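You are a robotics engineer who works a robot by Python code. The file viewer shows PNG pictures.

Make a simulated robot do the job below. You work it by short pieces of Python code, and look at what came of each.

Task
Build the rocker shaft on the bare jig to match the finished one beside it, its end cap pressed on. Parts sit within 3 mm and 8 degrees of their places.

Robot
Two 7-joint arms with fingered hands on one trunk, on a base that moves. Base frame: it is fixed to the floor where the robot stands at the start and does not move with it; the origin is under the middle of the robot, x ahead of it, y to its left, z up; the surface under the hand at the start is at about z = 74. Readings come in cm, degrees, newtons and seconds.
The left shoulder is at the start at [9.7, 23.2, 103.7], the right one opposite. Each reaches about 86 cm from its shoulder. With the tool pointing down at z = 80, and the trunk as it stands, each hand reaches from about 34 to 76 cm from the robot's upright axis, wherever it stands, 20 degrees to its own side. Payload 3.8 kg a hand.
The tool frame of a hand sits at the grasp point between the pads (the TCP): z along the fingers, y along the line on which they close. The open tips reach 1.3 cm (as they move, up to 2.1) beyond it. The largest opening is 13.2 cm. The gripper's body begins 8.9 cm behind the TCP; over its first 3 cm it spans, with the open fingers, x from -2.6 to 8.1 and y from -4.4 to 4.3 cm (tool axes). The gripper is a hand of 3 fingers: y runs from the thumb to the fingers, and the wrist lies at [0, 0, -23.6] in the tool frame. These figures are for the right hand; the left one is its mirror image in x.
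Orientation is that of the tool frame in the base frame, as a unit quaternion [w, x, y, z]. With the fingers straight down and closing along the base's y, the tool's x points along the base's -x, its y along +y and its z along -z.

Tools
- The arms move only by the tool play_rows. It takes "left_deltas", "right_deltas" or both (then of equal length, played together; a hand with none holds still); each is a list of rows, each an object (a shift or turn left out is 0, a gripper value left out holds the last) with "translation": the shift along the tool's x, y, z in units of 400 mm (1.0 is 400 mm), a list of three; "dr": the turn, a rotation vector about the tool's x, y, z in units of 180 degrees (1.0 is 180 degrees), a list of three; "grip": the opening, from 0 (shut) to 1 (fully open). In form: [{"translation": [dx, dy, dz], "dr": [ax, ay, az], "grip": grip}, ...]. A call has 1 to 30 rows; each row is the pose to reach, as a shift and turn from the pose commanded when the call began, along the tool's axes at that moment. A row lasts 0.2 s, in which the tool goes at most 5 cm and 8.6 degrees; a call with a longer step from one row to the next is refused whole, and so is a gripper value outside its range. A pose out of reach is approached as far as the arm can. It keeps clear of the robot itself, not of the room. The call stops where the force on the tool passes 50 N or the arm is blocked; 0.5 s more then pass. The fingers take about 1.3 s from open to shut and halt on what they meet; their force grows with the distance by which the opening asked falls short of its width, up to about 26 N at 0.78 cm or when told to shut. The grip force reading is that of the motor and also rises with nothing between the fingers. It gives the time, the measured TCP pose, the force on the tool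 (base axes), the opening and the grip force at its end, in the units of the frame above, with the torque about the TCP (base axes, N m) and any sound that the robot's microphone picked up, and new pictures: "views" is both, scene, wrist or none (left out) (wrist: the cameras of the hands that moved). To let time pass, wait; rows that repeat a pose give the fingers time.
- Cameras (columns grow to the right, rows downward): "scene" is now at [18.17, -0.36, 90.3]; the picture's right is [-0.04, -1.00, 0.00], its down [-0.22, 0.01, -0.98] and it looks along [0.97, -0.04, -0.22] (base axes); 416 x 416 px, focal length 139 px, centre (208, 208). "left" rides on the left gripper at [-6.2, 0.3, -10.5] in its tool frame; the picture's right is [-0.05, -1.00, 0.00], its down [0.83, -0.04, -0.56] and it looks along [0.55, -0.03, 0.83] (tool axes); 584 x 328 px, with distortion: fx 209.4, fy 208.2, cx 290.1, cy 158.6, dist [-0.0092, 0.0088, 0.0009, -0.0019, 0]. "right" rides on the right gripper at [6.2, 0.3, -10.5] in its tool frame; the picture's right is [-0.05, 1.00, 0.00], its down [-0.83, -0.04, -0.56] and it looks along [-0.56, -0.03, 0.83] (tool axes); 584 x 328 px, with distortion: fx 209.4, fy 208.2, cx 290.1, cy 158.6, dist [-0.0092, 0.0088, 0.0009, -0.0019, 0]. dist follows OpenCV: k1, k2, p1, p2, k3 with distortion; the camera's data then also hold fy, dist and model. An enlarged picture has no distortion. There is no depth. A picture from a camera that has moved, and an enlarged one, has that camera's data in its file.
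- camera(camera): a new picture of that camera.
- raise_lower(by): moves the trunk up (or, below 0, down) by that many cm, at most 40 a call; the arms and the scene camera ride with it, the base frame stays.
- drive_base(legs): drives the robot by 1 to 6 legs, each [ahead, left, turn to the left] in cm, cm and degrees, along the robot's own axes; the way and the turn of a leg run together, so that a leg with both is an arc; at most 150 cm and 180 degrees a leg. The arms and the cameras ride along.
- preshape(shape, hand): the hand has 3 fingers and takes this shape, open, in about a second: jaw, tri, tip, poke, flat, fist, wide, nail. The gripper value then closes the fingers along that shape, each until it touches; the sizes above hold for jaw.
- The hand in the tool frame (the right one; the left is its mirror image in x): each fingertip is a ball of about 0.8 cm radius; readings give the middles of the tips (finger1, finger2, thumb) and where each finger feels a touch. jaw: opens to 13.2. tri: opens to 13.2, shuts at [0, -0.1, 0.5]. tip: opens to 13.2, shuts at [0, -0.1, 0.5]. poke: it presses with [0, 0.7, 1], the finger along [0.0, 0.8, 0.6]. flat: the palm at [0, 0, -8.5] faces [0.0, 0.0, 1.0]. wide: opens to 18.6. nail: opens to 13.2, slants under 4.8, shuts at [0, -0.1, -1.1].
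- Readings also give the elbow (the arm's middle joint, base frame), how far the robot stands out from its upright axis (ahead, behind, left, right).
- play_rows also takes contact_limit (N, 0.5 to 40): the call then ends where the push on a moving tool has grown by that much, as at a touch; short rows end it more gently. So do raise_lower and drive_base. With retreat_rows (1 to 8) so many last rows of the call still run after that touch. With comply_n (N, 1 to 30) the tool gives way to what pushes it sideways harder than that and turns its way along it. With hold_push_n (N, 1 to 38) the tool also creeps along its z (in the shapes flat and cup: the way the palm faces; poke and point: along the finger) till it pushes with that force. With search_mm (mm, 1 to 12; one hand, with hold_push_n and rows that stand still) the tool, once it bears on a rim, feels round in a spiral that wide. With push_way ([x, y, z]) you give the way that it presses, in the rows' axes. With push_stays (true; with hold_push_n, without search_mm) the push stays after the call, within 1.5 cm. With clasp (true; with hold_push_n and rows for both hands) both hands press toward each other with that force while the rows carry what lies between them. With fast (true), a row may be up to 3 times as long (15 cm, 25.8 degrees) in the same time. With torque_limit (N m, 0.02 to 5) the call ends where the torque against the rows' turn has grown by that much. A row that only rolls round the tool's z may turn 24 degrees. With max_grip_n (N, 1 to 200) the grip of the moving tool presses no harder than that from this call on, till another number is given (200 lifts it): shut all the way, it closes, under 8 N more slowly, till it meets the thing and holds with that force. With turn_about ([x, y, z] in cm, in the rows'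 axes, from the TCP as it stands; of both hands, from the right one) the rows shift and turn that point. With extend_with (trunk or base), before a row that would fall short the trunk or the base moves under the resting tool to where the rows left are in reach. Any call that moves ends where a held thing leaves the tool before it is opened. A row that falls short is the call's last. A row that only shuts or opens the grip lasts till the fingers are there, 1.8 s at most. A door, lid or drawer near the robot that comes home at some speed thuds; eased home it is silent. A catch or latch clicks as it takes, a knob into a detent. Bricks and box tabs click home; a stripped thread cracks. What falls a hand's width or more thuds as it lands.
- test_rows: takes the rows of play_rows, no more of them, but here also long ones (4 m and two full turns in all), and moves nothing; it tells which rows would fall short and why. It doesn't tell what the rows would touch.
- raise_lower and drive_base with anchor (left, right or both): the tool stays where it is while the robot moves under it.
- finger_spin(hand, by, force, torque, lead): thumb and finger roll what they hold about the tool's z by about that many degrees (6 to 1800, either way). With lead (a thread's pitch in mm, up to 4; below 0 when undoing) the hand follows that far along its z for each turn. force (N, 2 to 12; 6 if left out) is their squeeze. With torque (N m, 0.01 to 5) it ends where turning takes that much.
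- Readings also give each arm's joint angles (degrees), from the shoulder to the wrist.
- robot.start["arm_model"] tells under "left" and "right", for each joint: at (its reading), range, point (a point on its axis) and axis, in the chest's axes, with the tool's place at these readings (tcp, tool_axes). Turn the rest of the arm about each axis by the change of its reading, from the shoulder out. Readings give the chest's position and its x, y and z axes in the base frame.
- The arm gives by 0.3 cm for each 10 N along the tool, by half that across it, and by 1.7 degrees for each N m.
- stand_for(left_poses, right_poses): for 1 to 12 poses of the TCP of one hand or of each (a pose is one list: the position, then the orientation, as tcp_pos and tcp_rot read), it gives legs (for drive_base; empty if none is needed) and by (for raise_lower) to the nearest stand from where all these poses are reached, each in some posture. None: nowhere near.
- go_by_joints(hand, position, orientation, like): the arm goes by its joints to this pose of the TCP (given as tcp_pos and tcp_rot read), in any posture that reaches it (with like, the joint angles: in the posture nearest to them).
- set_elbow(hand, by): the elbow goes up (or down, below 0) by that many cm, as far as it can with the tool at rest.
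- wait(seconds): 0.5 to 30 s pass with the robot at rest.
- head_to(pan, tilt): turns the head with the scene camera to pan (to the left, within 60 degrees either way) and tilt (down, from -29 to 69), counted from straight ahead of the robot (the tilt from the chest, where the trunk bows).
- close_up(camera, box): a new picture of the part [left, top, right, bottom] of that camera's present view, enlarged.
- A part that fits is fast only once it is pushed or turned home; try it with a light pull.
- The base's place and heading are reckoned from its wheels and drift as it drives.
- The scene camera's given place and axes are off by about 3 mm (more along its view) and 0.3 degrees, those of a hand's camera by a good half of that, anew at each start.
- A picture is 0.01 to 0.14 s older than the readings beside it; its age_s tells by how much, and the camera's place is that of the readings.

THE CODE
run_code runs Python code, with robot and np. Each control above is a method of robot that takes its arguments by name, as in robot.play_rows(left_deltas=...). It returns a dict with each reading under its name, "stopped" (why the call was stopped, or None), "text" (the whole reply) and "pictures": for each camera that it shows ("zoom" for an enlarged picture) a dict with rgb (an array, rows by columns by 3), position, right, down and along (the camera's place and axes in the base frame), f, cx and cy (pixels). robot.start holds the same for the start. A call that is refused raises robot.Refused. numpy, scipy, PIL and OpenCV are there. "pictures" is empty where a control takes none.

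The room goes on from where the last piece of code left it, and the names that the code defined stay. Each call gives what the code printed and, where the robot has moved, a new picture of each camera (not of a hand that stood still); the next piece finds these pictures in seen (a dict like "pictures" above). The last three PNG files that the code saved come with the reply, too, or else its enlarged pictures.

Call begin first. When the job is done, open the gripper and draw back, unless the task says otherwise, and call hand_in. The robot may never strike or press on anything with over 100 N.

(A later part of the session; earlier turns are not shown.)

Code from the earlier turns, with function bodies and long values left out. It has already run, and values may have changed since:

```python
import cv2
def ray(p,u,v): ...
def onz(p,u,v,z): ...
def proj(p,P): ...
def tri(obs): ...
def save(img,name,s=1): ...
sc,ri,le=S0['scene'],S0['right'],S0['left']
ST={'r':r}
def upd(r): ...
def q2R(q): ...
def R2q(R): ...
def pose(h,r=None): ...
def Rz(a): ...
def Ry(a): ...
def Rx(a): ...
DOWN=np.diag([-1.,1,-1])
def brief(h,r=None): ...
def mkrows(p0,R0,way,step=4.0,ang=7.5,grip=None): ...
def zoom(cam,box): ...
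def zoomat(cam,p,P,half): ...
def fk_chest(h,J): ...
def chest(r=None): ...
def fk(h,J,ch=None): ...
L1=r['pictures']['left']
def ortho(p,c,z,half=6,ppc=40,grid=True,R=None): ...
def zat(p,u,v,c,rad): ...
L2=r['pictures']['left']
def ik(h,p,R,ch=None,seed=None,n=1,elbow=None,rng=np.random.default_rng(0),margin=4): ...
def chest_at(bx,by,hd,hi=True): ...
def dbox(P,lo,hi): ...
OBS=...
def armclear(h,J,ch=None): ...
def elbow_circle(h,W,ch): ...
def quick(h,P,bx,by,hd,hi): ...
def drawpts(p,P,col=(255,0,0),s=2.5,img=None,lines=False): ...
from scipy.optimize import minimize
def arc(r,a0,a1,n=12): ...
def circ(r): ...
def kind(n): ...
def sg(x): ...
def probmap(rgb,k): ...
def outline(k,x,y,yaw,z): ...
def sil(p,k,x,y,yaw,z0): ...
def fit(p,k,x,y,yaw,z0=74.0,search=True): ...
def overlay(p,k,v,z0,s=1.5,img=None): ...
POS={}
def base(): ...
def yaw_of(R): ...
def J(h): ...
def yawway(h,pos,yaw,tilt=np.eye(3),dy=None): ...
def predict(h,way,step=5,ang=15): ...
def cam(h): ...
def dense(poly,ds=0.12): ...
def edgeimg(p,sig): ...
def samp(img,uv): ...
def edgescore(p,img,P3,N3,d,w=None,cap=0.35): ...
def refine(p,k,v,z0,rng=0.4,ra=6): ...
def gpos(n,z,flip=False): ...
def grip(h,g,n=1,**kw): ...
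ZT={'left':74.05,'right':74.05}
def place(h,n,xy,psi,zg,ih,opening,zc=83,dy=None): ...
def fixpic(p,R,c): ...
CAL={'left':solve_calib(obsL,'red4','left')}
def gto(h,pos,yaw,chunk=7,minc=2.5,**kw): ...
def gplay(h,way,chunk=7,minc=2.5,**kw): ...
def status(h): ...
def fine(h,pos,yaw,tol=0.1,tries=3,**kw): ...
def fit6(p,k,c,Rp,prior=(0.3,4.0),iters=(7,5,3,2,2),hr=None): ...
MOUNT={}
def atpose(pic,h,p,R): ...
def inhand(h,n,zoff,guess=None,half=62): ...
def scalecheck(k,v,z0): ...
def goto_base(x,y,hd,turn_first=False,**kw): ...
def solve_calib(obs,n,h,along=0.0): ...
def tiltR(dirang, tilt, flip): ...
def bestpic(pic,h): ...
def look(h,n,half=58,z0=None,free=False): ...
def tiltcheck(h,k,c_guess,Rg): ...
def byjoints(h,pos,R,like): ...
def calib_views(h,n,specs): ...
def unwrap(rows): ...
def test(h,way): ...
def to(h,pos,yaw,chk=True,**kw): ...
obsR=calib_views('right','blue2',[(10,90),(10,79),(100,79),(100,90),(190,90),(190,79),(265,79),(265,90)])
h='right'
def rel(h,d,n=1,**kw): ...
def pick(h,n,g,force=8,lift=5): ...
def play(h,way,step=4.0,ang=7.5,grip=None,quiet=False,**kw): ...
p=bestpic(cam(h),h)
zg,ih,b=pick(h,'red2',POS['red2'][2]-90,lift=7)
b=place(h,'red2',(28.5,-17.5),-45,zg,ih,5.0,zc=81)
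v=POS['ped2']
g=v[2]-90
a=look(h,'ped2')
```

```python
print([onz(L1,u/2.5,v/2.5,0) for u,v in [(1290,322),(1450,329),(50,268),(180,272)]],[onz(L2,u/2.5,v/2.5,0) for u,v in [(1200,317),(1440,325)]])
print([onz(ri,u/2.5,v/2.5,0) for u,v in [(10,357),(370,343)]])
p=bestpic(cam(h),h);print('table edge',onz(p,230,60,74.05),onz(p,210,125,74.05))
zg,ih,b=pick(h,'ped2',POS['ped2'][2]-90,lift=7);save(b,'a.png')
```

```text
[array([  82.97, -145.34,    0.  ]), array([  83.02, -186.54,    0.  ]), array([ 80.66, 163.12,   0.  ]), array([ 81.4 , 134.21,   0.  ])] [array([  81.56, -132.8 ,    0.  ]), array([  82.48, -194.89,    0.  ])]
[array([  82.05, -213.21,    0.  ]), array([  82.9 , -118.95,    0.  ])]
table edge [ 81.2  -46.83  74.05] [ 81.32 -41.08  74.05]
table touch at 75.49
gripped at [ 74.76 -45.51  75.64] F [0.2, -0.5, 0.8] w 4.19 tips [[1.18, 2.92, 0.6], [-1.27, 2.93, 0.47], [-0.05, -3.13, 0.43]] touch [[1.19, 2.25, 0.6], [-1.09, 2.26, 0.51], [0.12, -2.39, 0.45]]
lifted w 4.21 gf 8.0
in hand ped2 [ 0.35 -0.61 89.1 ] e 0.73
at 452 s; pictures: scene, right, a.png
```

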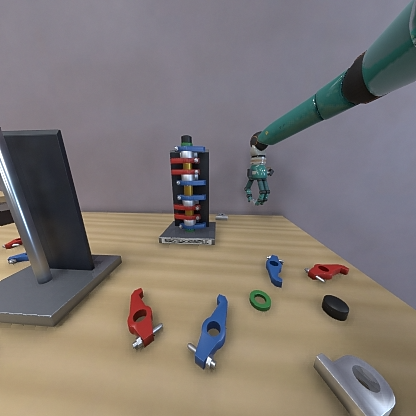

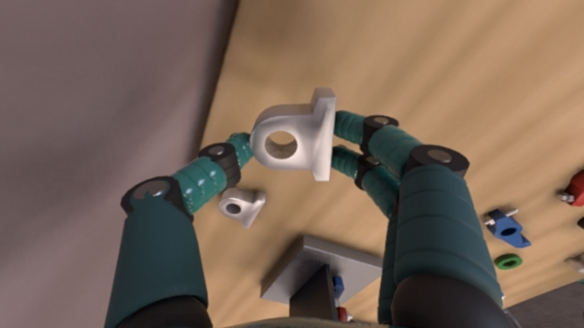

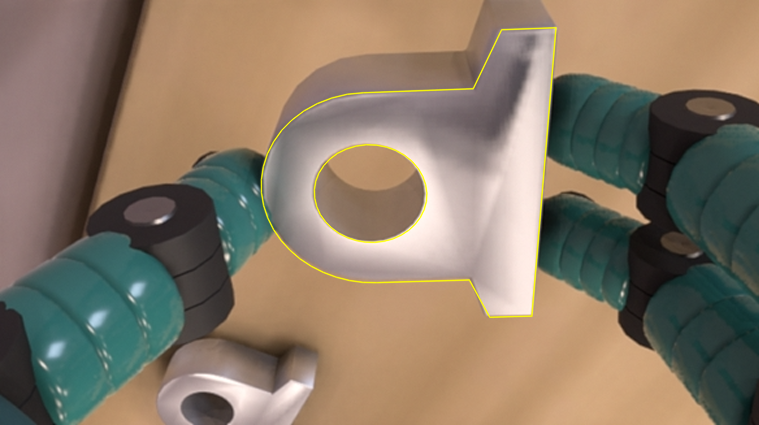

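```python
ZT['right']=74.17
sv=POS['blue2'].copy();CAL['right']=solve_calib(obsR,'blue2','right',-0.16)
OBS['wall']=([82,-200,0],[90,200,200])
gto(h,[62,-44,83],130,chunk=12,minc=1.5);gto(h,[48,-36,83],180,chunk=10)
print(gto(h,[42,-22,82],180));status(h)
b=place(h,'ped2',(41.5,-19.5),-90,zg,ih,6.2,zc=81);save(b,'a.png')
gto(h,[48,-36,84],130,chunk=10,grip=5.2/13.2);gto(h,[62,-42,84],40,chunk=10);
Rt=tiltR(180,8,False);print(yaw_of(Rt),Rt@MOUNT[h][0])
```

```text
[0.075, -0.143, -0.151, 0.067, 0.092, 0.035, 41.49, -40.958, -77.368] 
mean res per view [[-0.0, -0.03], [0.01, 0.1], [0.04, -0.09], [-0.0, 0.07], [0.0, -0.02], [0.01, -0.03], [-0.07, -0.01], [0.01, 0.0]]
5.3
right [ 42.11 -21.96  82.24] yaw 179.8 F [-0.1, 0.0, 0.4] w 4.16 gf 8.2 J [96, 83, -72, 131, -91, 80, 29] E [53.0, -49.0, 111.0] clear [13.8, 5.6, 14.7, 22.7]
right [ 41.28 -19.96  80.74] yaw -178.6 F [1.4, -0.8, -1.0] w 4.16 gf 8.5 J [96, 78, -73, 128, -93, 81, 30] E [54.0, -47.0, 109.0] clear [11.6, 5.0, 13.3, 22.4]
set down at 75.57 picked at 75.53999999999999
ped2 [ 41.36 -19.61 -91.04] q 0.86 -> [ 41.53 -19.57 -90.8 ] e 0.90
180.0 [ 4.65 -0.35 11.26]
at 473 s; pictures: scene, right, a.png
```

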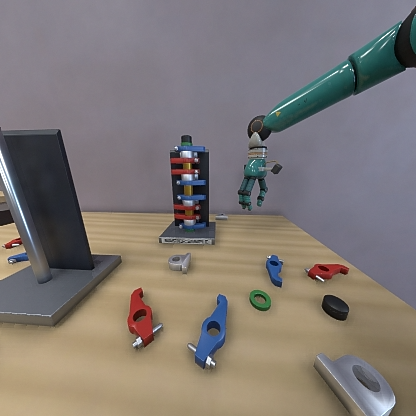

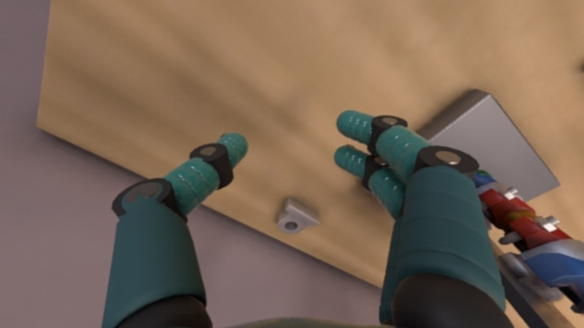

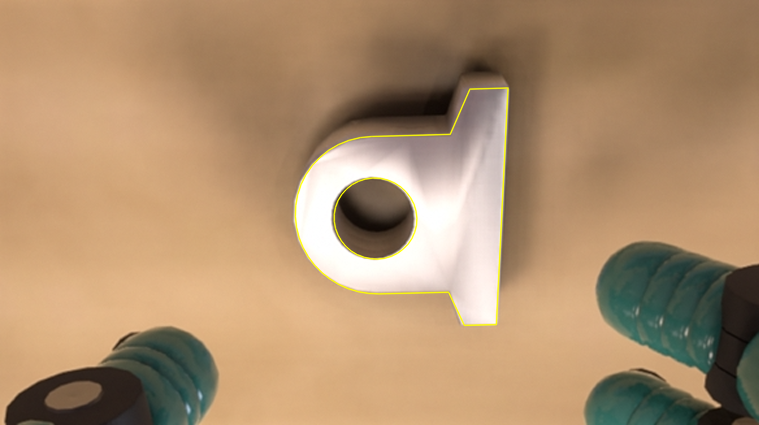

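```python
Rt=tiltR(178,8,True);print(yaw_of(Rt),Rt@MOUNT[h][0])
print(gplay(h,[([68,-41,82],Rt),([74,-33,80],Rt)],minc=2));status(h)
POS['ped3']=np.array([75.4,-31.1,176.5]);a=look(h,'ped3')
p=bestpic(cam(h),h);save(np.hstack([a,cv2.resize(ortho(p,[76,-31],74.17,half=10,ppc=25),(425,425))]),'a.png')
```

```text
-2.0000000000000098 [-7.56  0.61  9.54]
4.9
right [ 73.94 -32.96  79.95] yaw -2.1 F [-0.5, -0.2, 0.3] w 5.2 gf 0.1 J [84, 92, -71, 80, -87, 70, 150] E [52.0, -55.0, 111.0] clear [37.2, 6.9, 12.4, 4.9]
ped3 [ 75.9  -31.47 175.56] q 0.79 -> [ 75.81 -31.44 176.8 ] e 0.76
at 476 s; pictures: scene, right, a.png
```

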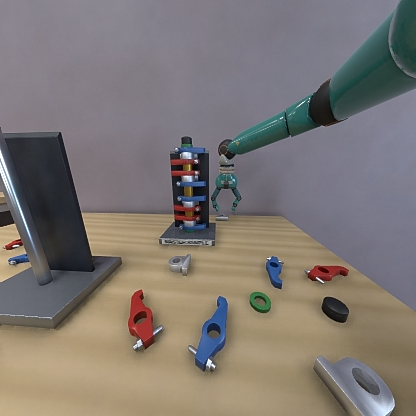

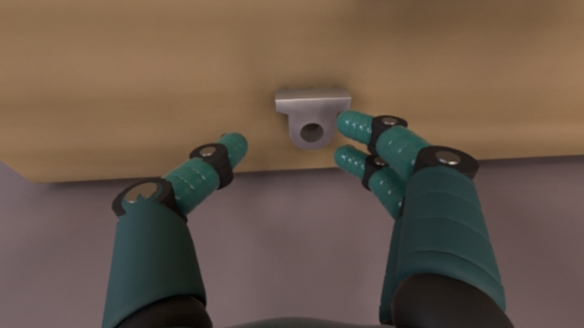

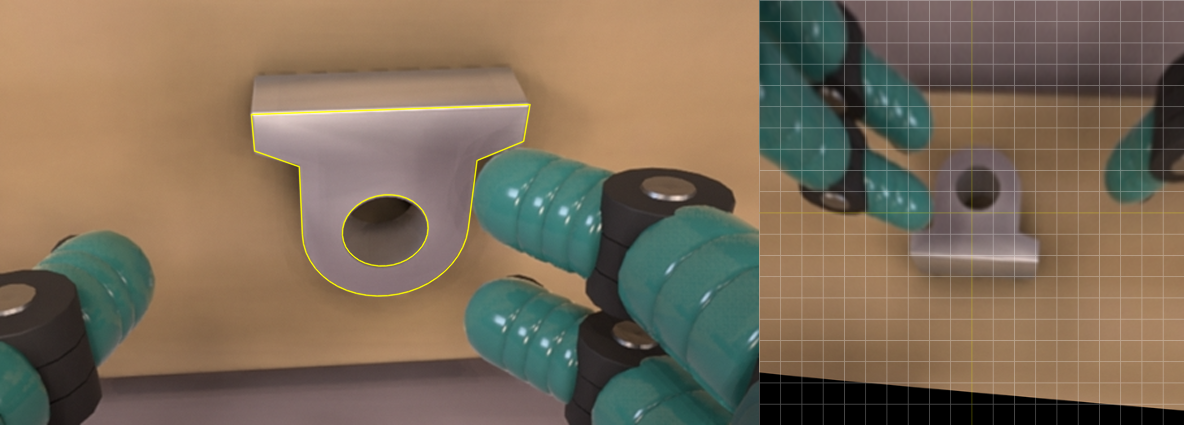

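```python
v=POS['ped3'];Rt=tiltR(v[2],8,True);u=np.array([np.cos(np.radians(v[2])),np.sin(np.radians(v[2])),0])
G=np.array([v[0],v[1],74.17+1.1])-0.3*u-0.47*Rt[:,2]
print(gplay(h,[(G+[0,0,2.6],Rt)],minc=1.5));play(h,[(G+[0,0,2.4],Rt)])
r=play(h,[(G+[0,0,0.5],Rt)],step=0.3,contact_limit=2.5)
r=play(h,[(G+[0,0,-0.5],Rt)],step=0.08,contact_limit=1.5);rel(h,[0,0,0.12])
r=grip(h,0,max_grip_n=8);brief(h);print(r[h+'_fingertips'],r.get(h+'_touch'));zg=pose(h)[0][2]
rel(h,[0,0,1],3);rel(h,[-2,-2,4],4);brief(h)
z=zoom(h,[190,90,400,208]);save(z['rgb'],'a.png',1.3)
```

```text
2.9
right t 477.3 pos [ 76.16 -31.46  78.  ] x [-0.99  0.05 -0.14] z [ 0.14 -0.01 -0.99] F [0.3, 0.2, 0.2] w 5.2 gf 0.1 J [84.2, 86.0, -71.2, 71.2, -88.1, 70.5, 147.6] stop None
right t 478.8 pos [ 76.1  -31.48  76.44] x [-0.99  0.06 -0.14] z [ 0.14 -0.01 -0.99] F [-0.1, -0.3, -0.9] w 5.2 gf 0.0 J [87.0, 85.7, -77.4, 70.9, -86.4, 67.4, 148.2] stop None
right t 481.8 pos [ 76.   -31.46  75.61] x [-0.99  0.06 -0.14] z [ 0.14 -0.01 -0.99] F [-0.4, -0.1, 0.3] w 5.21 gf 0.1 J [86.2, 85.1, -77.4, 70.6, -86.5, 66.5, 148.3] stop stopped in row 12 (right hand): the force on the tool changed by as much as was asked; the commanded pose now lies on the row's line, as far along as the tool got
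right t 483.7 pos [ 76.09 -31.59  75.72] x [-0.99  0.06 -0.14] z [ 0.14 -0.01 -0.99] F [0.4, 0.0, -0.2] w 3.1 gf 4.5 J [86.3, 85.1, -77.4, 70.3, -86.5, 66.7, 148.1] stop None
[[1.12, 2.5, 0.46], [-1.27, 1.96, 0.51], [0.01, -2.35, 0.45]] [[1.08, 1.95, 0.53], [-0.68, 1.58, 0.43], [0.24, -1.68, 0.33]]
right t 486.1 pos [ 74.22 -33.71  80.95] x [-0.99  0.06 -0.14] z [ 0.14 -0.01 -0.99] F [-0.5, -1.0, -0.7] w 2.79 gf 8.2 J [88.3, 93.7, -75.4, 80.6, -85.9, 70.9, 150.6] stop None
at 486 s; pictures: scene, right, a.png
```

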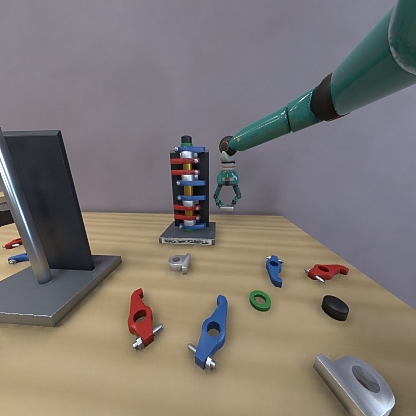

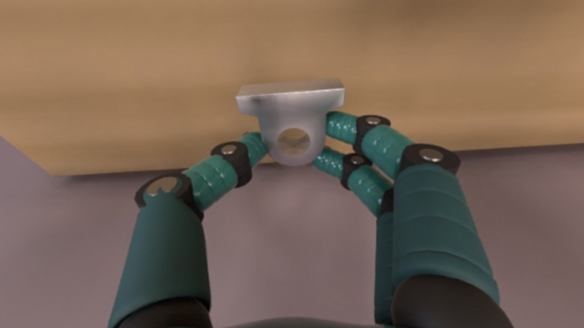

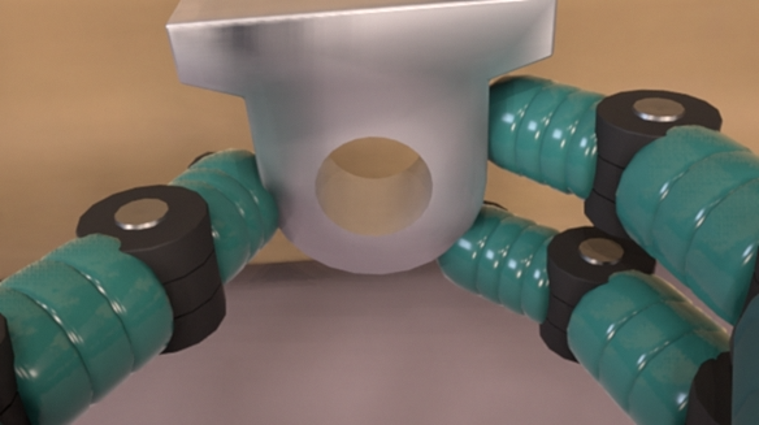

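```python
R2=Rz(90)@Rt
print(gplay(h,[([68,-41,82],Rt),([58,-42,82],Rz(60)@Rt),([46,-35,82],R2),([42,-31,79],R2)],chunk=10,minc=2));status(h)
play(h,[([42,-31,zg+0.7],R2)],step=1.5)
r=play(h,[([42,-31,zg-0.4],R2)],step=0.1,contact_limit=2.0)
grip(h,5.2/13.2);rel(h,[0,0,2],3);rel(h,[0,0,3],2)
POS['ped3']=np.array([42,-31.4,-93]);a=look(h,'ped3');save(a,'a.png')
```

```text
9.4
right [ 41.75 -31.09  78.81] yaw 86.8 F [-0.5, 0.1, -1.7] w 2.77 gf 7.6 J [28, 94, -13, 144, -101, 74, 114] E [49.0, -63.0, 107.0] clear [24.7, 10.3, 11.4, 27.3]
right t 494.1 pos [ 42.31 -31.18  76.6 ] x [-0.05 -0.99 -0.14] z [ 0.01  0.14 -0.99] F [-0.1, -0.4, -1.1] w 2.77 gf 7.8 J [28.3, 90.3, -16.7, 142.0, -106.8, 74.3, 112.7] stop None
right t 496.9 pos [ 42.12 -31.07  75.8 ] x [-0.05 -0.99 -0.14] z [ 0.01  0.14 -0.99] F [-0.4, 0.5, -0.6] w 2.76 gf 8.0 J [28.7, 88.7, -18.1, 141.8, -108.6, 74.9, 112.9] stop stopped in row 11 (right hand): the force on the tool changed by as much as was asked; the commanded pose now lies on the row's line, as far along as the tool got
ped3 [ 42.   -31.46 -90.34] q 0.84 -> [ 42.   -31.42 -90.33] e 0.81
at 500 s; pictures: scene, right, a.png
```

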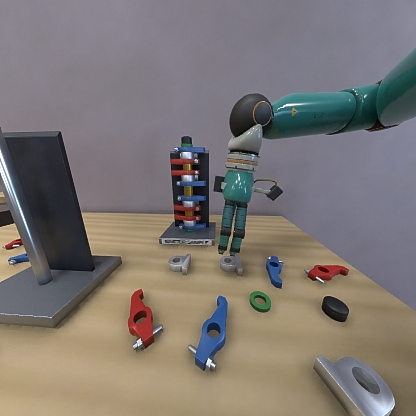

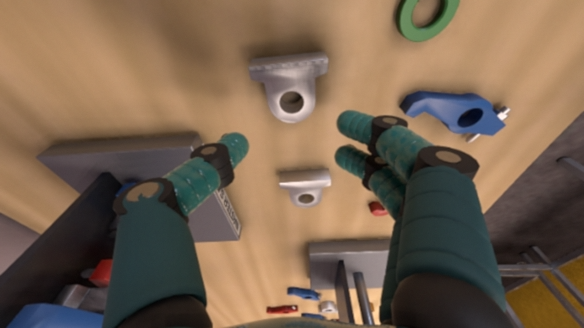

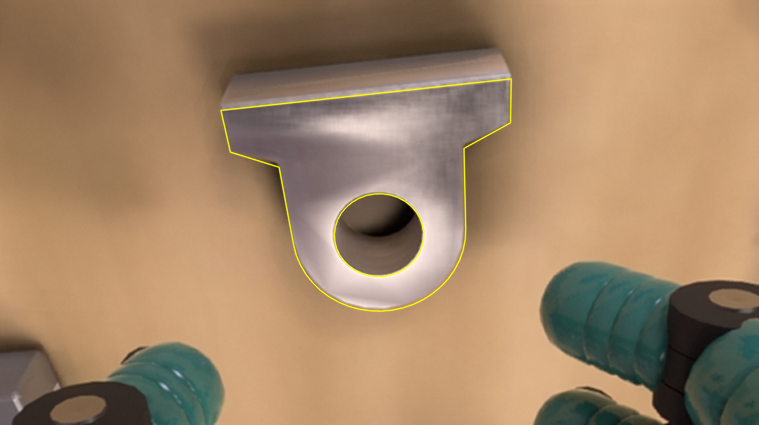

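```python
gto(h,[45,-38,92],120,chunk=8);status(h)
goto_base(-10,-30,15,turn_first=True,anchor='right');status(h)
gto(h,[38,-42,104],150,chunk=8)
r=upd(robot.raise_lower(by=10));status(h);status('left')
goto_base(-17,2,0,turn_first=True);status(h);status('left')
r=upd(robot.head_to(pan=0,tilt=15));print(r['chest position'],r['pictures']['scene']['position'])
```

```text
right [ 45.   -37.86  92.1 ] yaw 119.9 F [-0.2, -0.7, 0.9] w 5.11 gf 0.0 J [5, 92, 42, 137, -74, 103, 68] E [46.0, -67.0, 108.0] clear [30.2, 10.9, 24.6, 29.5]
base [-1.98, -35.81, 22.1] None []
right [ 44.99 -37.06  92.19] yaw 120.9 F [0.3, 0.3, 1.3] w 5.11 gf 0.0 J [-22, 147, 54, 113, -59, 67, 49] E [37.0, -64.0, 127.0] clear [29.4, 10.3, 24.6, 32.1]
right [ 38.22 -41.98 113.64] yaw 150.3 F [0.7, -0.7, 1.1] w 5.11 gf 0.0 J [-22, 147, 49, 111, -42, 76, 9] E [26.0, -69.0, 142.0] clear [38.5, 25.7, 39.4, 38.7]
left [ 18.52  -3.82 126.76] yaw 32.3 F [-0.2, -0.7, 0.0] w 4.13 gf 0.1 J [-4, 147, 44, 99, -31, 96, -39] E [-10.0, 4.0, 145.0] clear [30.7, 45.0, 46.2, 58.5]
base [-16.85, 1.44, 0.3] None []
right [ 18.07 -19.18 113.75] yaw 128.4 F [0.1, -0.6, 0.5] w 5.11 gf 0.0 J [-22, 147, 49, 111, -42, 76, 9] E [-3.0, -39.0, 143.0] clear [23.7, 36.9, 46.2, 58.8]
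left [ 13.82  23.53 127.14] yaw 10.4 F [0.1, 0.2, -0.4] w 4.13 gf 0.1 J [-3, 147, 44, 99, -31, 96, -39] E [-10.0, 41.0, 145.0] clear [35.2, 58.9, 49.5, 63.0]
[-18.24, 1.44, 118.19] [  3.41   1.49 108.92]
at 517 s; pictures: scene, right, left
```

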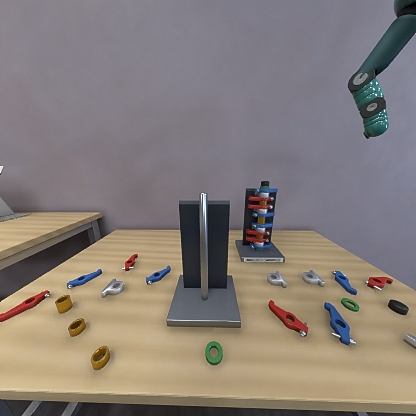

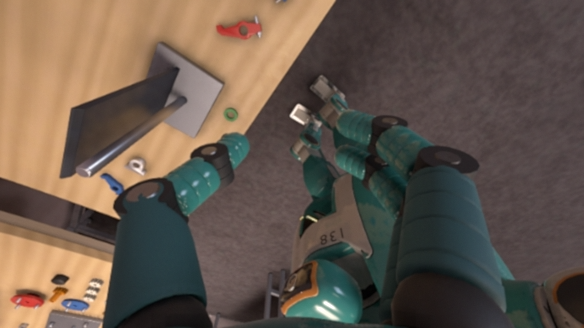

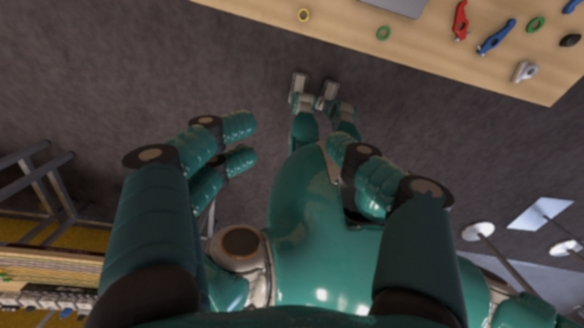

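```python
goto_base(-20,2.2,0)
s=cam('scene');print(onz(s,204,195,104.7) if False else '')
OBS['jig']=([30.5,-5,74],[38,10,105]);OBS['sample']=([54.5,-26.5,74],[61.8,-12,105.2])
byjoints('right',[26,-18,114],Rz(180)@DOWN,[120,45,-75,95,-70,100,-10])
gto('right',[33,-1,109],270,chunk=10,minc=2);status('right')
upd(robot.wait(seconds=0.5))
p=bestpic(cam('right'),'right');R1=p
save(ortho(p,[33,2.5],104.7,half=8,ppc=40),'a.png')
```

```text
base [-20.04, 2.2, 0.2] None []

to [109.  66. -74.  94. -69. 100. -36.] clear {'jig': 19.8, 'sample': 29.8, 'table': 44.4, 'wall': 51.0} tcp clear 16.4
right [ 25.96 -18.12 113.92] yaw 179.9 F [0.1, -0.1, 0.0] w 5.11 gf 0.0 J [108, 65, -74, 94, -69, 100, -36] E [7.0, -40.0, 131.0] clear [19.7, 30.2, 46.4, 50.9]
right [ 33.08  -0.86 109.12] yaw -90.0 F [-0.2, 0.2, 0.2] w 5.11 gf 0.0 J [107, 32, -72, 64, -80, 99, -124] E [14.0, -24.0, 128.0] clear [10.6, 24.0, 41.6, 44.1]
at 528 s; pictures: scene, right, left, a.png
```

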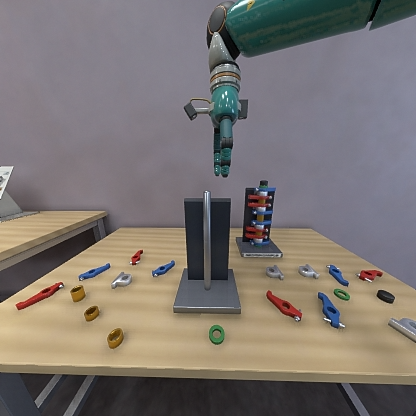

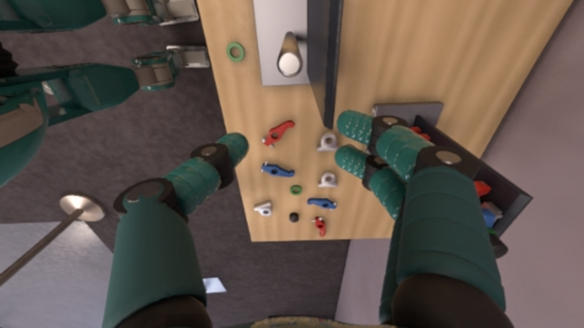

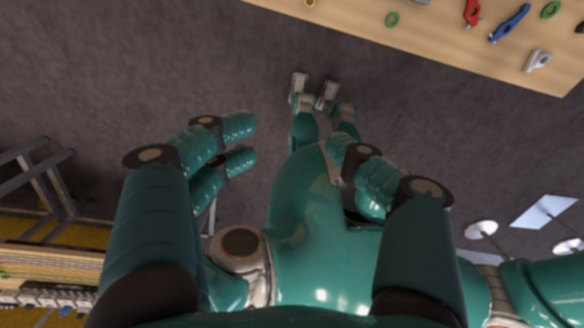

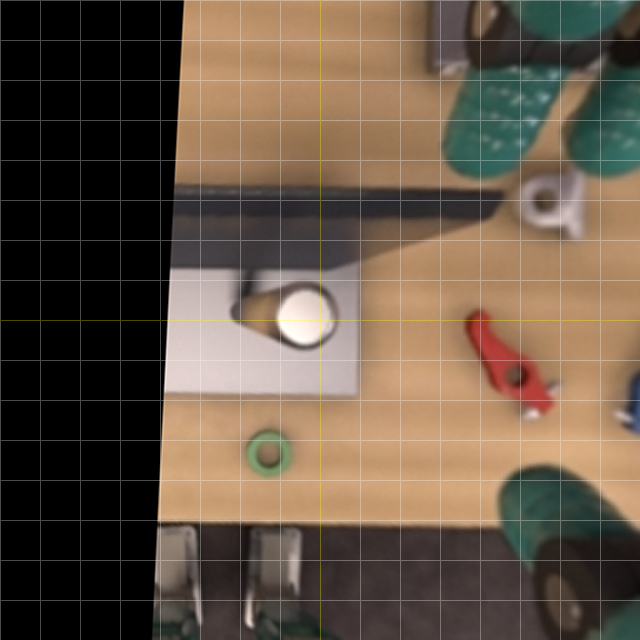

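```python
def circfit(p,c,z,r,rng=0.5,free_r=False):
    P,N=dense(circ(1.0),0.05)
    def sc(u,img,d):
        rr=u[2] if free_r else r
        return -float(edgescore(p,img,np.c_[P*rr+u[:2],np.full(len(P),z)],np.c_[N,np.zeros(len(P))],d,cap=0.8).mean())
    img=edgeimg(p,2.0)
    u=np.array(min((sc(np.array([c[0]+dx,c[1]+dy,r]),img,2.5),(c[0]+dx,c[1]+dy,r)) for dx in np.arange(-rng,rng+.01,0.05) for dy in np.arange(-rng,rng+.01,0.05))[1])
    img=edgeimg(p,1.2)
    o=minimize(lambda u:sc(u,img,1.5),u,method='Nelder-Mead',options=dict(initial_simplex=np.vstack([u,u+0.03*np.eye(3)]),xatol=0.001,fatol=1e-5))
    return o.x,-o.fun
SH=np.array([33.1,2.9,104.7]);views=[];ims=[]
for pos in ([33,-1,109],[33,1.0,107.5],[33,4.5,107.5],[33,8,109]):
    to('right',pos,270,step=2);upd(robot.wait(seconds=0.5))
    z=bestpic(zoomat('right',cam('right'),SH,30),'right');u,e=circfit(z,SH,SH[2],0.68,free_r=True);print(pose('right')[0],u,e)
    views.append((z,*proj(z,[u[0],u[1],SH[2]])[0]))
    c=np.c_[circ(u[2])+u[:2],np.full(36,SH[2])];c2=np.c_[circ(0.88)+u[:2],np.full(36,SH[2]-0.25)]
    ims.append(drawpts(z,c2[::2],(0,255,0),1.3,drawpts(z,c[::2],(255,0,0),1.3)))
print(tri(views))
save(np.vstack([np.hstack(ims[:2]),np.hstack(ims[2:])]),'a.png')
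```

```text
[ 32.85  -1.04 108.94] [32.97  2.92  0.67] 0.5916764736175537
[ 33.05   0.96 107.73] [32.98  2.96  0.67] 0.5038394927978516
[ 32.86   4.36 107.44] [33.04  2.96  0.69] 0.40908297896385193
[ 32.81   8.2  109.2 ] [32.91  3.1   0.72] 0.5057567954063416
(array([ 32.97,   2.88, 104.46]), [0.007270714582045529, 0.008296746133460361, 0.07856606299070794, 0.07079653222076326])
at 533 s; pictures: scene, right, a.png
```

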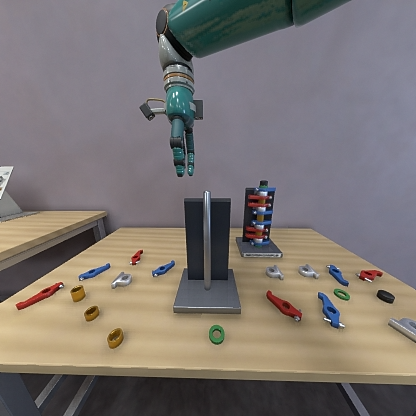

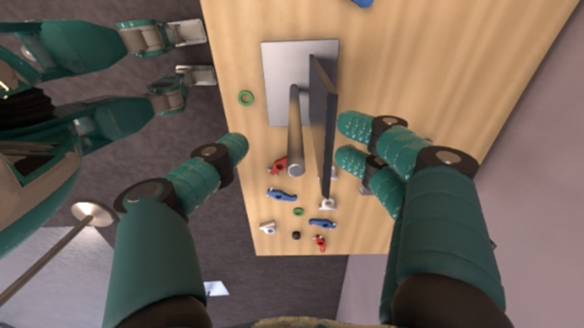

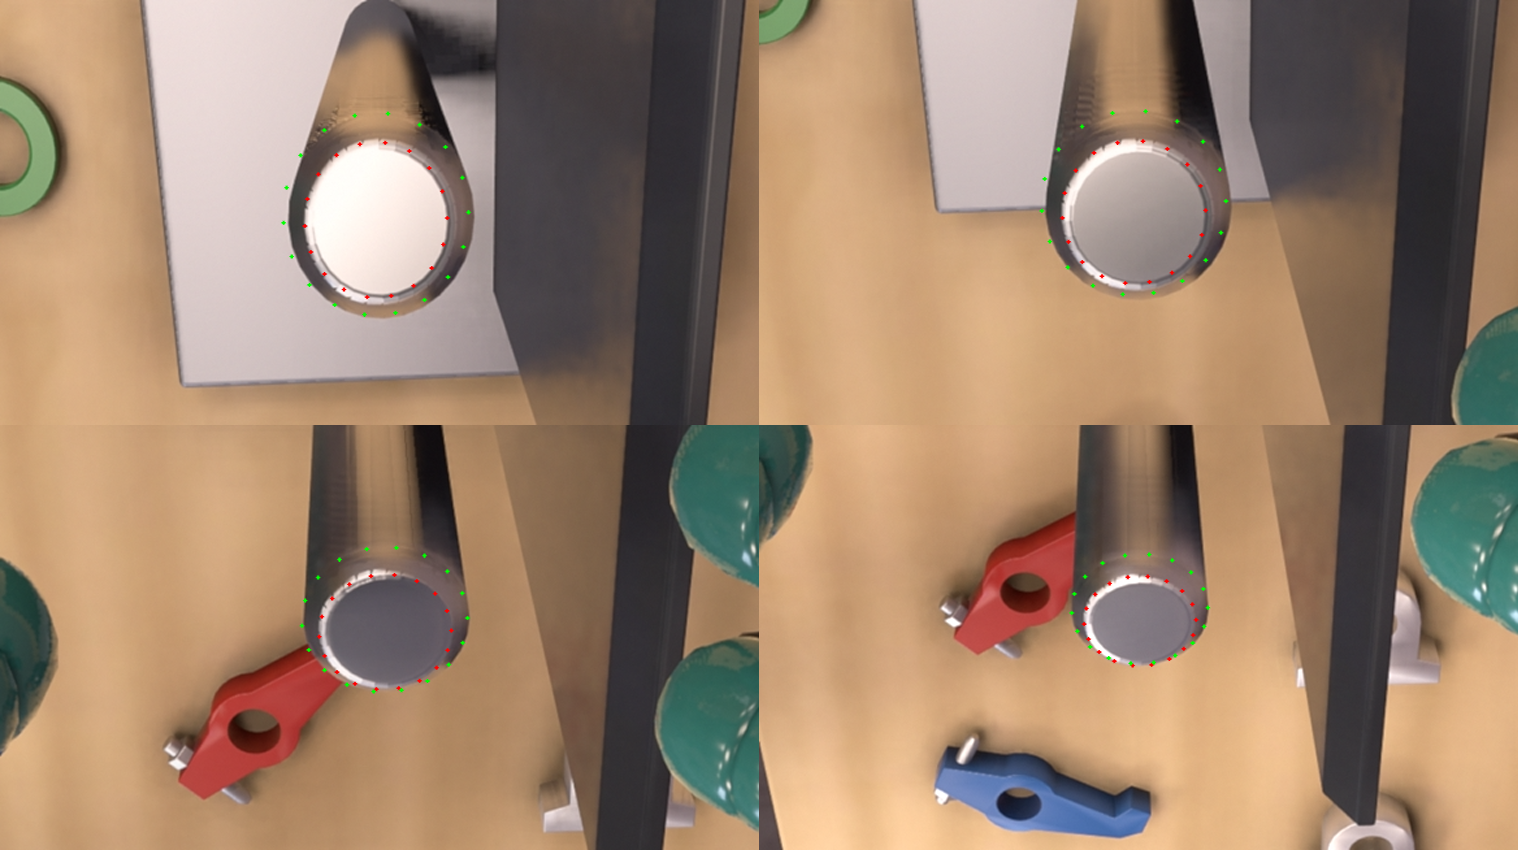

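```python
SHT={'right':np.array([33.02,2.9,104.5])};JY=-0.4
OBS['jig']=([32,-3.5,74],[37.2,9.3,104.6])
def RB(pitch,yaw=0):
    p=np.radians(pitch);z=np.array([np.cos(p),0,-np.sin(p)]);y=np.array([-np.sin(p),0,-np.cos(p)])
    return Rz(yaw+JY)@np.stack([np.cross(y,z),y,z],1)
VT={'left':np.array([0,1.35,1.5]),'right':np.array([0,1.35,1.5])}
def Bpose(h,V,pitch,yaw=0):
    R=RB(pitch,yaw);return np.array(V,float)-R@VT[h],R
for hh,sgn in (('left',1),('right',-1)):
  for V,pit in (([36,2.9+sgn*21,101],8),([31.65,2.9,100],8),([31.65,2.9,77.2],30)):
    P,R=Bpose(hh,V,pit);print(hh,V)
    for q in sorted(ik(hh,P,R,n=7),key=lambda q:q[2]): print('   ',q.round(),fk(hh,q)[2][3].round())
```

```text
left [36, 23.9, 101]
    [ 76.  69. -92. 130. -15. -78. -68.] [  4.  50. 118.]
    [  33.   53.  -38.  129.  -16.  -67. -108.] [ -4.  49. 100.]
left [31.65, 2.9, 100]
    [ 142.   -6. -143.  118.   42.  -80.   -1.] [  4.   6. 134.]
    [ 115.   20. -120.  119. -160.  102.  144.] [ 14.  21. 128.]
    [  67.   28.  -76.  119.  -20. -102.  -92.] [ 11.  33. 104.]
    [  56.   24.  -66.  119.  -28.  -97. -104.] [ 7. 32. 99.]
    [  45.   17.  -56.  119.  -36.  -89. -116.] [ 3. 31. 94.]
left [31.65, 2.9, 77.2]
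    [ 108.   -2. -143.   95.   31.  -69.  -17.] [ 12.  12. 119.]
    [  23.    3.  -42.   95.  -35.  -64. -124.] [-9. 25. 87.]
    [  17.   -4.  -35.   95.  -39.  -58. -133.] [-12.  22.  87.]
right [36, -18.1, 101]
    [ 62.  65. -74. 130. -15. -78. -80.] [  3. -46. 112.]
    [ 17. -15.   6. 128.  -5. -53. 168.] [-12. -13.  87.]
    [ 18. -19.   9. 128.  -3. -52. 162.] [-12. -11.  88.]
    [ 18. -19.   9. 128.  -3. -52. 162.] [-12. -11.  88.]
right [31.65, 2.9, 100]
    [ 112.   19. -117.  117. -160.  104.  141.] [ 14. -17. 126.]
    [ 112.   19. -117.  117. -160.  104.  141.] [ 14. -17. 126.]
    [ 21. -10. -37. 115. 129.  64.  37.] [-11. -14.  88.]
    [ 14. -19. -32. 115. 127.  54.  28.] [-15. -10.  88.]
right [31.65, 2.9, 77.2]
    [ 105.    1. -138.   93. -149.   72.  157.] [ 13.  -9. 118.]
    [  93.   12. -123.   93. -160.   79.  141.] [ 14. -16. 114.]
    [ 44.  17. -68.  94. 160.  79.  84.] [  2. -26.  93.]
    [  40.   15.  -63.   94.  -23.  -77. -101.] [  0. -25.  92.]
at 533 s; pictures: none, as the robot has not moved
```

```python
gto('right',[30,-10,110],200,chunk=10,minc=2);gto('right',[26,-14,106],100,chunk=10)
r=upd(robot.preshape(shape='flat',hand='left'));upd(robot.wait(seconds=1));print(ST['r']['left_fingertips'])
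def PARK(h): return Bpose(h,[34,2.9+(22 if h=='left' else -22),102],8)
P,R=PARK('left')
byjoints('left',P,R,[50,58,-58,129,-16,-72,-90])
print(ST['r']['left_fingertips'])
way=[Bpose('left',[28.5,12,100],8),Bpose('left',[28.5,2.9,100],8),Bpose('left',[31.6,2.9,100],8),Bpose('left',[31.6,2.9,90],20),Bpose('left',[31.6,2.9,77.2],30),Bpose('left',[28.5,2.9,77.2],30)]
print(test('left',way))
```

```text
[[-1.14, 2.42, 1.59], [1.14, 2.43, 1.59], [0.03, 2.22, 0.18]]
to [ 47.  68. -56. 134. -15. -73. -90.] clear {'jig': 14.2, 'sample': 44.9, 'table': 26.6, 'wall': 52.5} tcp clear 15.6
left [ 32.74  24.97 103.47] yaw 92.2 F [-0.3, -0.1, 0.9] w 0.0 gf 0.1 J [46, 68, -55, 134, -16, -72, -90] E [-2.0, 52.0, 109.0] clear [14.3, 44.9, 26.5, 55.9]
[[-1.18, 2.52, 1.54], [1.22, 2.46, 1.59], [-0.03, 2.32, 0.06]]
every row is in reach
left fingertips at the last pose, as now bent (base frame): [[27.9, 4.2, 76.1], [27.9, 1.8, 76.1], [26.7, 3.0, 77.0]]
at 547 s; pictures: scene, right, left
```

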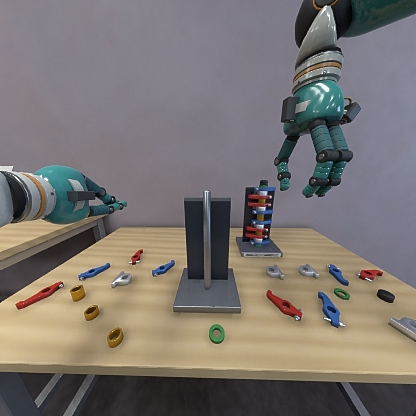

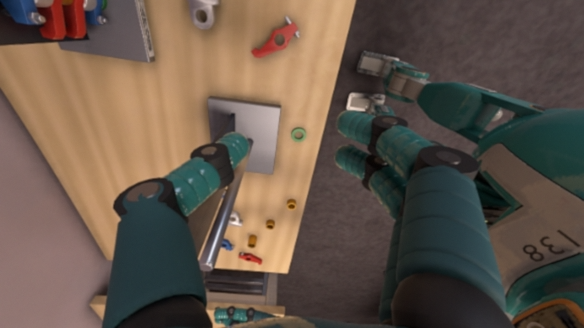

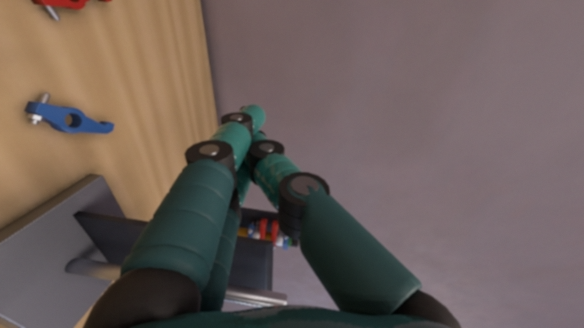

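```python
def setVT(h):
    t=np.array(ST['r'][h+'_fingertips']);VT[h]=np.array([0,t[:2,1].mean(),t[:2,2].mean()]);return VT[h]
def Vnow(h):
    p,R=pose(h);return p+R@VT[h]
def pitch_at(z): return float(np.interp(z,[80,100],[30,8]))
def bmove(h,V,pitch=None,**kw):
    pitch=pitch_at(V[2]) if pitch is None else pitch
    r=play(h,[Bpose(h,V,pitch)],quiet=True,**kw)
    if r['stopped'] and 'contact_limit' not in kw: raise RuntimeError('B stopped')
    return r
def feel(h,z,c):
    out=[]
    for dy in (0.5,-0.5):
        bmove(h,[c[0]-2.6,c[1]+dy,z],step=2);bmove(h,[c[0]-2.0,c[1]+dy,z],step=0.5,contact_limit=2)
        r=bmove(h,[c[0]-1.0,c[1]+dy,z],step=0.05,contact_limit=1.2)
        V=Vnow(h);out.append(V);print('  touch',V,'F',r[h+'_wrist_force'],r.get(h+'_touch'),r[h+'_fingertips'],bool(r['stopped']))
        rel(h,[-0.8,0,0],2)
    a=out[0][:2]+[0,-1.2];b=out[1][:2]+[0,1.2];m=(a+b)/2;d=np.linalg.norm(b-a)/2
    n=np.array([(b-a)[1],-(b-a)[0]])/(2*d);ax=m+n*np.sqrt(1.68**2-d*d)
    print(z,'axis',ax);return ax
h='left';print(setVT(h))
bmove(h,[28.5,12,100],step=3);bmove(h,[28.5,2.9,100],step=3);status(h)
AX={'left':{}}
AX[h][100]=feel(h,100,SHT['right'])
```

```text
[0.   2.49 1.56]
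left [ 27.3    2.76 102.49] yaw 87.4 F [-0.1, 0.3, -0.5] w 0.0 gf 0.0 J [58, 24, -69, 124, -29, -104, -104] E [8.0, 32.0, 99.0] clear [11.2, 36.5, 21.3, 61.2]
  touch [31.45  3.43 99.96] F [0.2, -0.3, -1.4] None [[-1.18, 2.52, 1.54], [1.22, 2.46, 1.59], [-0.03, 2.32, 0.06]] True
  touch [31.52  2.46 99.91] F [0.3, 0.2, -1.0] None [[-1.18, 2.52, 1.54], [1.22, 2.46, 1.59], [-0.03, 2.32, 0.06]] True
100 axis [33.    2.87]
at 560 s; pictures: scene, left
```

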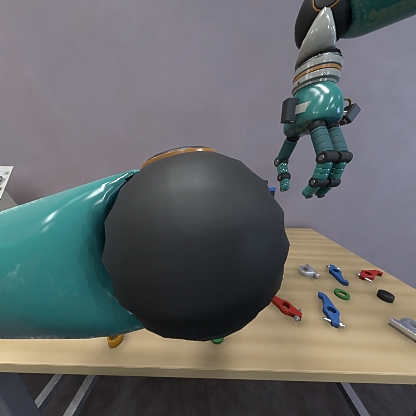

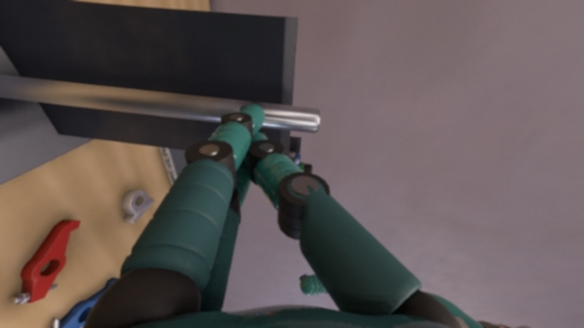

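```python
def pitch_at(z): return float(np.interp(z,[77,86,100],[26,10,2]))
def feel(h,z,c):
    out=[]
    for dy in (0.5,-0.5):
        bmove(h,[c[0]-2.5,c[1]+dy,z],step=2);bmove(h,[c[0]-2.0,c[1]+dy,z],step=0.5,contact_limit=2)
        r=bmove(h,[c[0]-1.0,c[1]+dy,z],step=0.05,contact_limit=1.2)
        V=Vnow(h);out.append(V);print('  touch',V,'F',r[h+'_wrist_force'],bool(r['stopped']))
        rel(h,[-0.8,0,0],2)
    a=out[0][:2]+[0,-1.2];b=out[1][:2]+[0,1.2];m=(a+b)/2;d=np.linalg.norm(b-a)/2
    n=np.array([(b-a)[1],-(b-a)[0]])/(2*d);ax=m+n*np.sqrt(1.68**2-d*d)
    print(z,'axis',ax);return ax
bmove(h,[30.5,2.9,100])
AX[h][100]=(AX[h][100]+feel(h,100,SHT['right']))/2
bmove(h,[30.5,2.9,89],step=2);status(h);AX[h][89]=feel(h,89,SHT['right'])
bmove(h,[30.5,2.9,86],step=2);bmove(h,[30.5,2.9,78.5],step=2);status(h);AX[h][78]=feel(h,78.5,SHT['right'])
bmove(h,[30.6,2.9,78])
r=bmove(h,[30.6,2.9,76.3],pitch=26,step=0.08,contact_limit=1.5);print('base touch V',Vnow(h),r['stopped'],r[h+'_fingertips'])
rel(h,[0,0,0.3]);z=zoom(h,[150,50,350,162]);save(z['rgb'],'a.png',1.3)
```

```text
touch [ 31.33   3.5  100.1 ] F [-1.0, 0.2, -0.1] True
  touch [31.38  2.3  99.89] F [-0.6, -1.3, -0.1] True
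100 axis [32.92  2.84]
left [29.43  2.66 91.67] yaw 90.3 F [-0.4, -0.9, 0.1] w 0.0 gf 0.0 J [50, 23, -76, 109, -37, -91, -91] E [4.0, 33.0, 96.0] clear [9.1, 34.5, 14.5, 59.1]
  touch [31.4   3.44 88.8 ] F [-1.3, 0.9, 0.2] True
  touch [31.42  2.34 88.86] F [-0.5, -0.5, 1.1] True
89 axis [32.96  2.87]
left [30.3   3.04 81.41] yaw 90.1 F [-0.2, 0.6, 0.4] w 0.0 gf 0.1 J [47, 21, -74, 99, -25, -82, -90] E [3.0, 32.0, 94.0] clear [7.4, 33.0, 7.3, 57.4]
  touch [31.61  3.46 78.62] F [-1.4, -0.2, 0.3] True
  touch [31.55  2.36 78.45] F [-0.7, 0.0, -0.2] True
78.5 axis [33.13  2.97]
base touch V [30.48  2.73 76.96] stopped in row 15 (left hand): the force on the tool changed by as much as was asked; the commanded pose now lies on the row's line, as far along as the tool got [[-1.27, 2.38, 1.6], [1.2, 2.4, 1.52], [-0.03, 2.32, 0.06]]
at 599 s; pictures: scene, left, a.png
```

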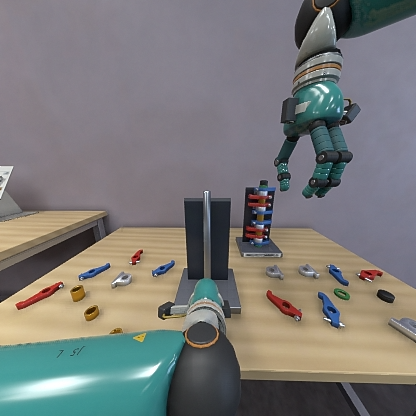

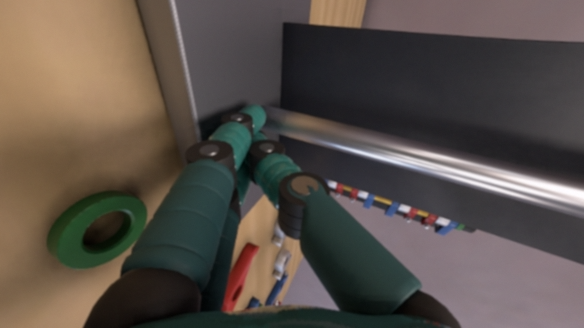

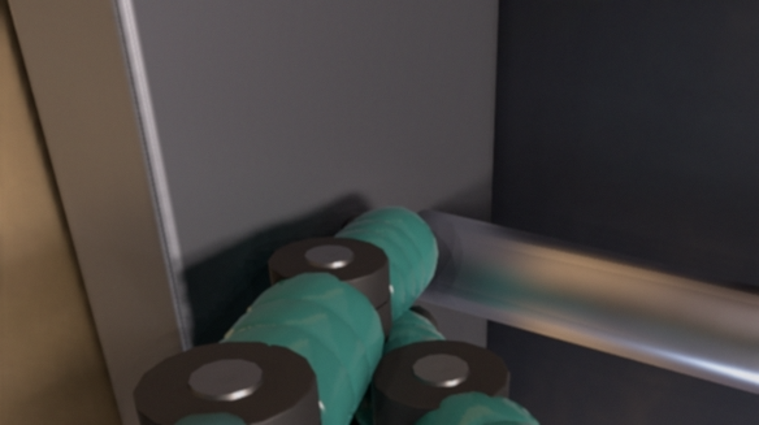

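```python
BL={'left':np.array([[78,31.72,2.93],[89,31.62,2.88],[100,31.6,2.86]])}
def Vline(h,z): return np.array([np.interp(z,BL[h][:,0],BL[h][:,1]),np.interp(z,BL[h][:,0],BL[h][:,2]),z])
def B_out(h):
    s=1 if h=='left' else -1;V=Vnow(h);way=[]
    x=29.6 if V[2]<96 else 30.0
    if V[0]>x+0.3: bmove(h,[x,V[1],V[2]],step=1)
    if V[2]<86: way.append(Bpose(h,[x,V[1],86],pitch_at(86)))
    z=max(V[2],90)
    way+=[Bpose(h,[x,2.9+s*11,z],pitch_at(z)),Bpose(h,[33,2.9+s*24,100],2)]
    r=play(h,way,step=3,quiet=True)
    if r['stopped']: raise RuntimeError('B stopped')
def B_in(h,z):
    s=1 if h=='left' else -1;setVT(h);V=Vline(h,z)
    r=play(h,[Bpose(h,[30.2,2.9+s*11,z],pitch_at(z)),Bpose(h,[30.2,V[1],z],pitch_at(z))],step=2.5,quiet=True)
    if r['stopped']: raise RuntimeError('B stopped')
    bmove(h,V-[0.6,0,0],step=0.5,contact_limit=2)
    r=bmove(h,V,step=0.1,contact_limit=1.5);print('B in',Vnow(h),'want',V,r['stopped'])
B_out('left');status('left')
h='right'
POS['green2']=np.array([22.4,1,0])
gto(h,[23,-8,92],30,chunk=8);status(h)
upd(robot.preshape(shape='nail',hand=h));grip(h,4.5/13.2)
gto(h,[22,1,80],5,chunk=6,minc=2);status(h)
a=look(h,'green2');save(a,'a.png');print(ST['r'][h+'_fingertips'])
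```

```text
left [ 31.79  26.88 102.39] yaw 88.4 F [-1.3, -0.2, -0.4] w 0.0 gf 0.1 J [46, 71, -64, 133, -28, -71, -80] E [-3.0, 54.0, 110.0] clear [16.4, 47.0, 24.3, 56.8]
right [22.91 -7.62 92.11] yaw 30.0 F [0.3, -0.1, -0.2] w 5.11 gf 0.0 J [101, 49, -95, 104, -83, 70, 134] E [12.0, -34.0, 126.0] clear [5.4, 27.3, 24.8, 54.0]
right [21.92  1.02 79.96] yaw 4.9 F [0.8, -0.6, 0.1] w 4.36 gf 0.0 J [94, 29, -100, 91, -92, 62, 167] E [15.0, -25.0, 118.0] clear [5.3, 30.1, 12.6, 55.3]
green2 [22.62  0.65  0.  ] q 0.91 -> [22.53  0.65  0.  ] e 0.75
[[1.14, 2.97, -1.07], [-1.21, 2.98, -1.12], [0.01, -3.23, -1.18]]
at 611 s; pictures: scene, right, left, a.png
```

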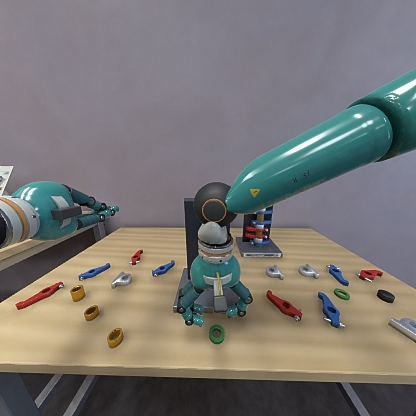

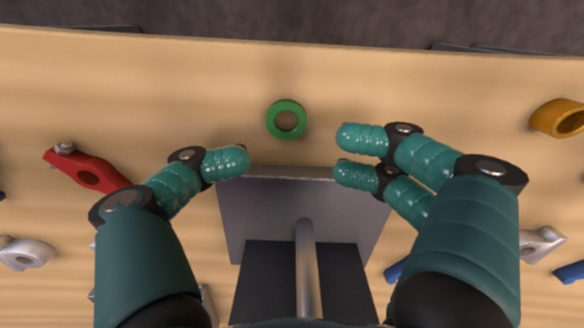

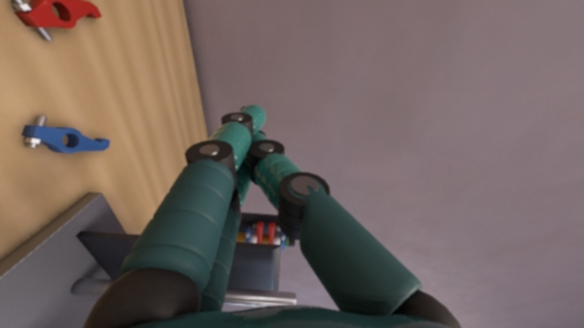

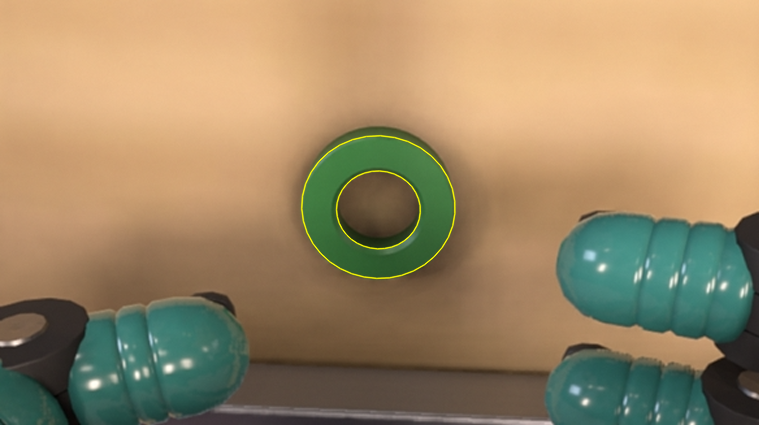

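```python
def pick_ring(h,n,g):
    v=POS[n];zt=ZT[h];tips=np.array(ST['r'][h+'_fingertips']);mid=(tips[:2,1].mean()+tips[2,1])/2
    R=Rz(g)@DOWN;c=np.array([v[0],v[1],0])-R@[0,mid,0]
    to(h,[c[0],c[1],zt+1.8],g,step=1.5);to(h,[c[0],c[1],zt+1.0],g,step=0.5);to(h,[c[0],c[1],zt+0.1],g,step=0.3,contact_limit=3)
    r=play(h,[([c[0],c[1],zt-0.8],R)],step=0.08,contact_limit=2.0,quiet=True);print('touch',pose(h)[0],r['stopped'] is not None)
    if abs(pose(h)[0][2]-(zt-0.4))>0.3: raise RuntimeError('odd height')
    k=h+'_deltas'
    upd(robot.play_rows(**{k:[{'grip':4.4/13.2}]*3},hold_push_n=3))
    r=upd(robot.play_rows(**{k:[{'grip':0.0}]*3},hold_push_n=3,max_grip_n=5));print(r[h+'_fingertips'],r.get(h+'_touch'))
    r=rel(h,[0,0,2.4],3);r=rel(h,[0,0,2.4],3);print('w',r[h+'_grip_width'],r.get(h+'_touch'))
    ih,a=inhand(h,n,-0.35,[0,-0.05,0]);ih[2]=0
    return ih,a
ih,a=pick_ring(h,'green2',12);zoff=-0.35;save(a,'a.png')
```

```text
touch [22.57  0.8  73.73] True
[[1.17, 1.97, -1.14], [-1.21, 1.91, -1.14], [-0.02, -2.49, -1.19]] [[0.94, 1.52, -0.76], [-0.87, 1.49, -0.59], [-0.05, -1.88, -0.86]]
w 2.55 [[0.83, 1.45, -0.83], [-0.7, 1.34, -0.84], [-0.08, -1.73, -1.07]]
in hand green2 [ 0.15 -0.08  0.  ] e 0.65
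at 621 s; pictures: scene, right, a.png
```

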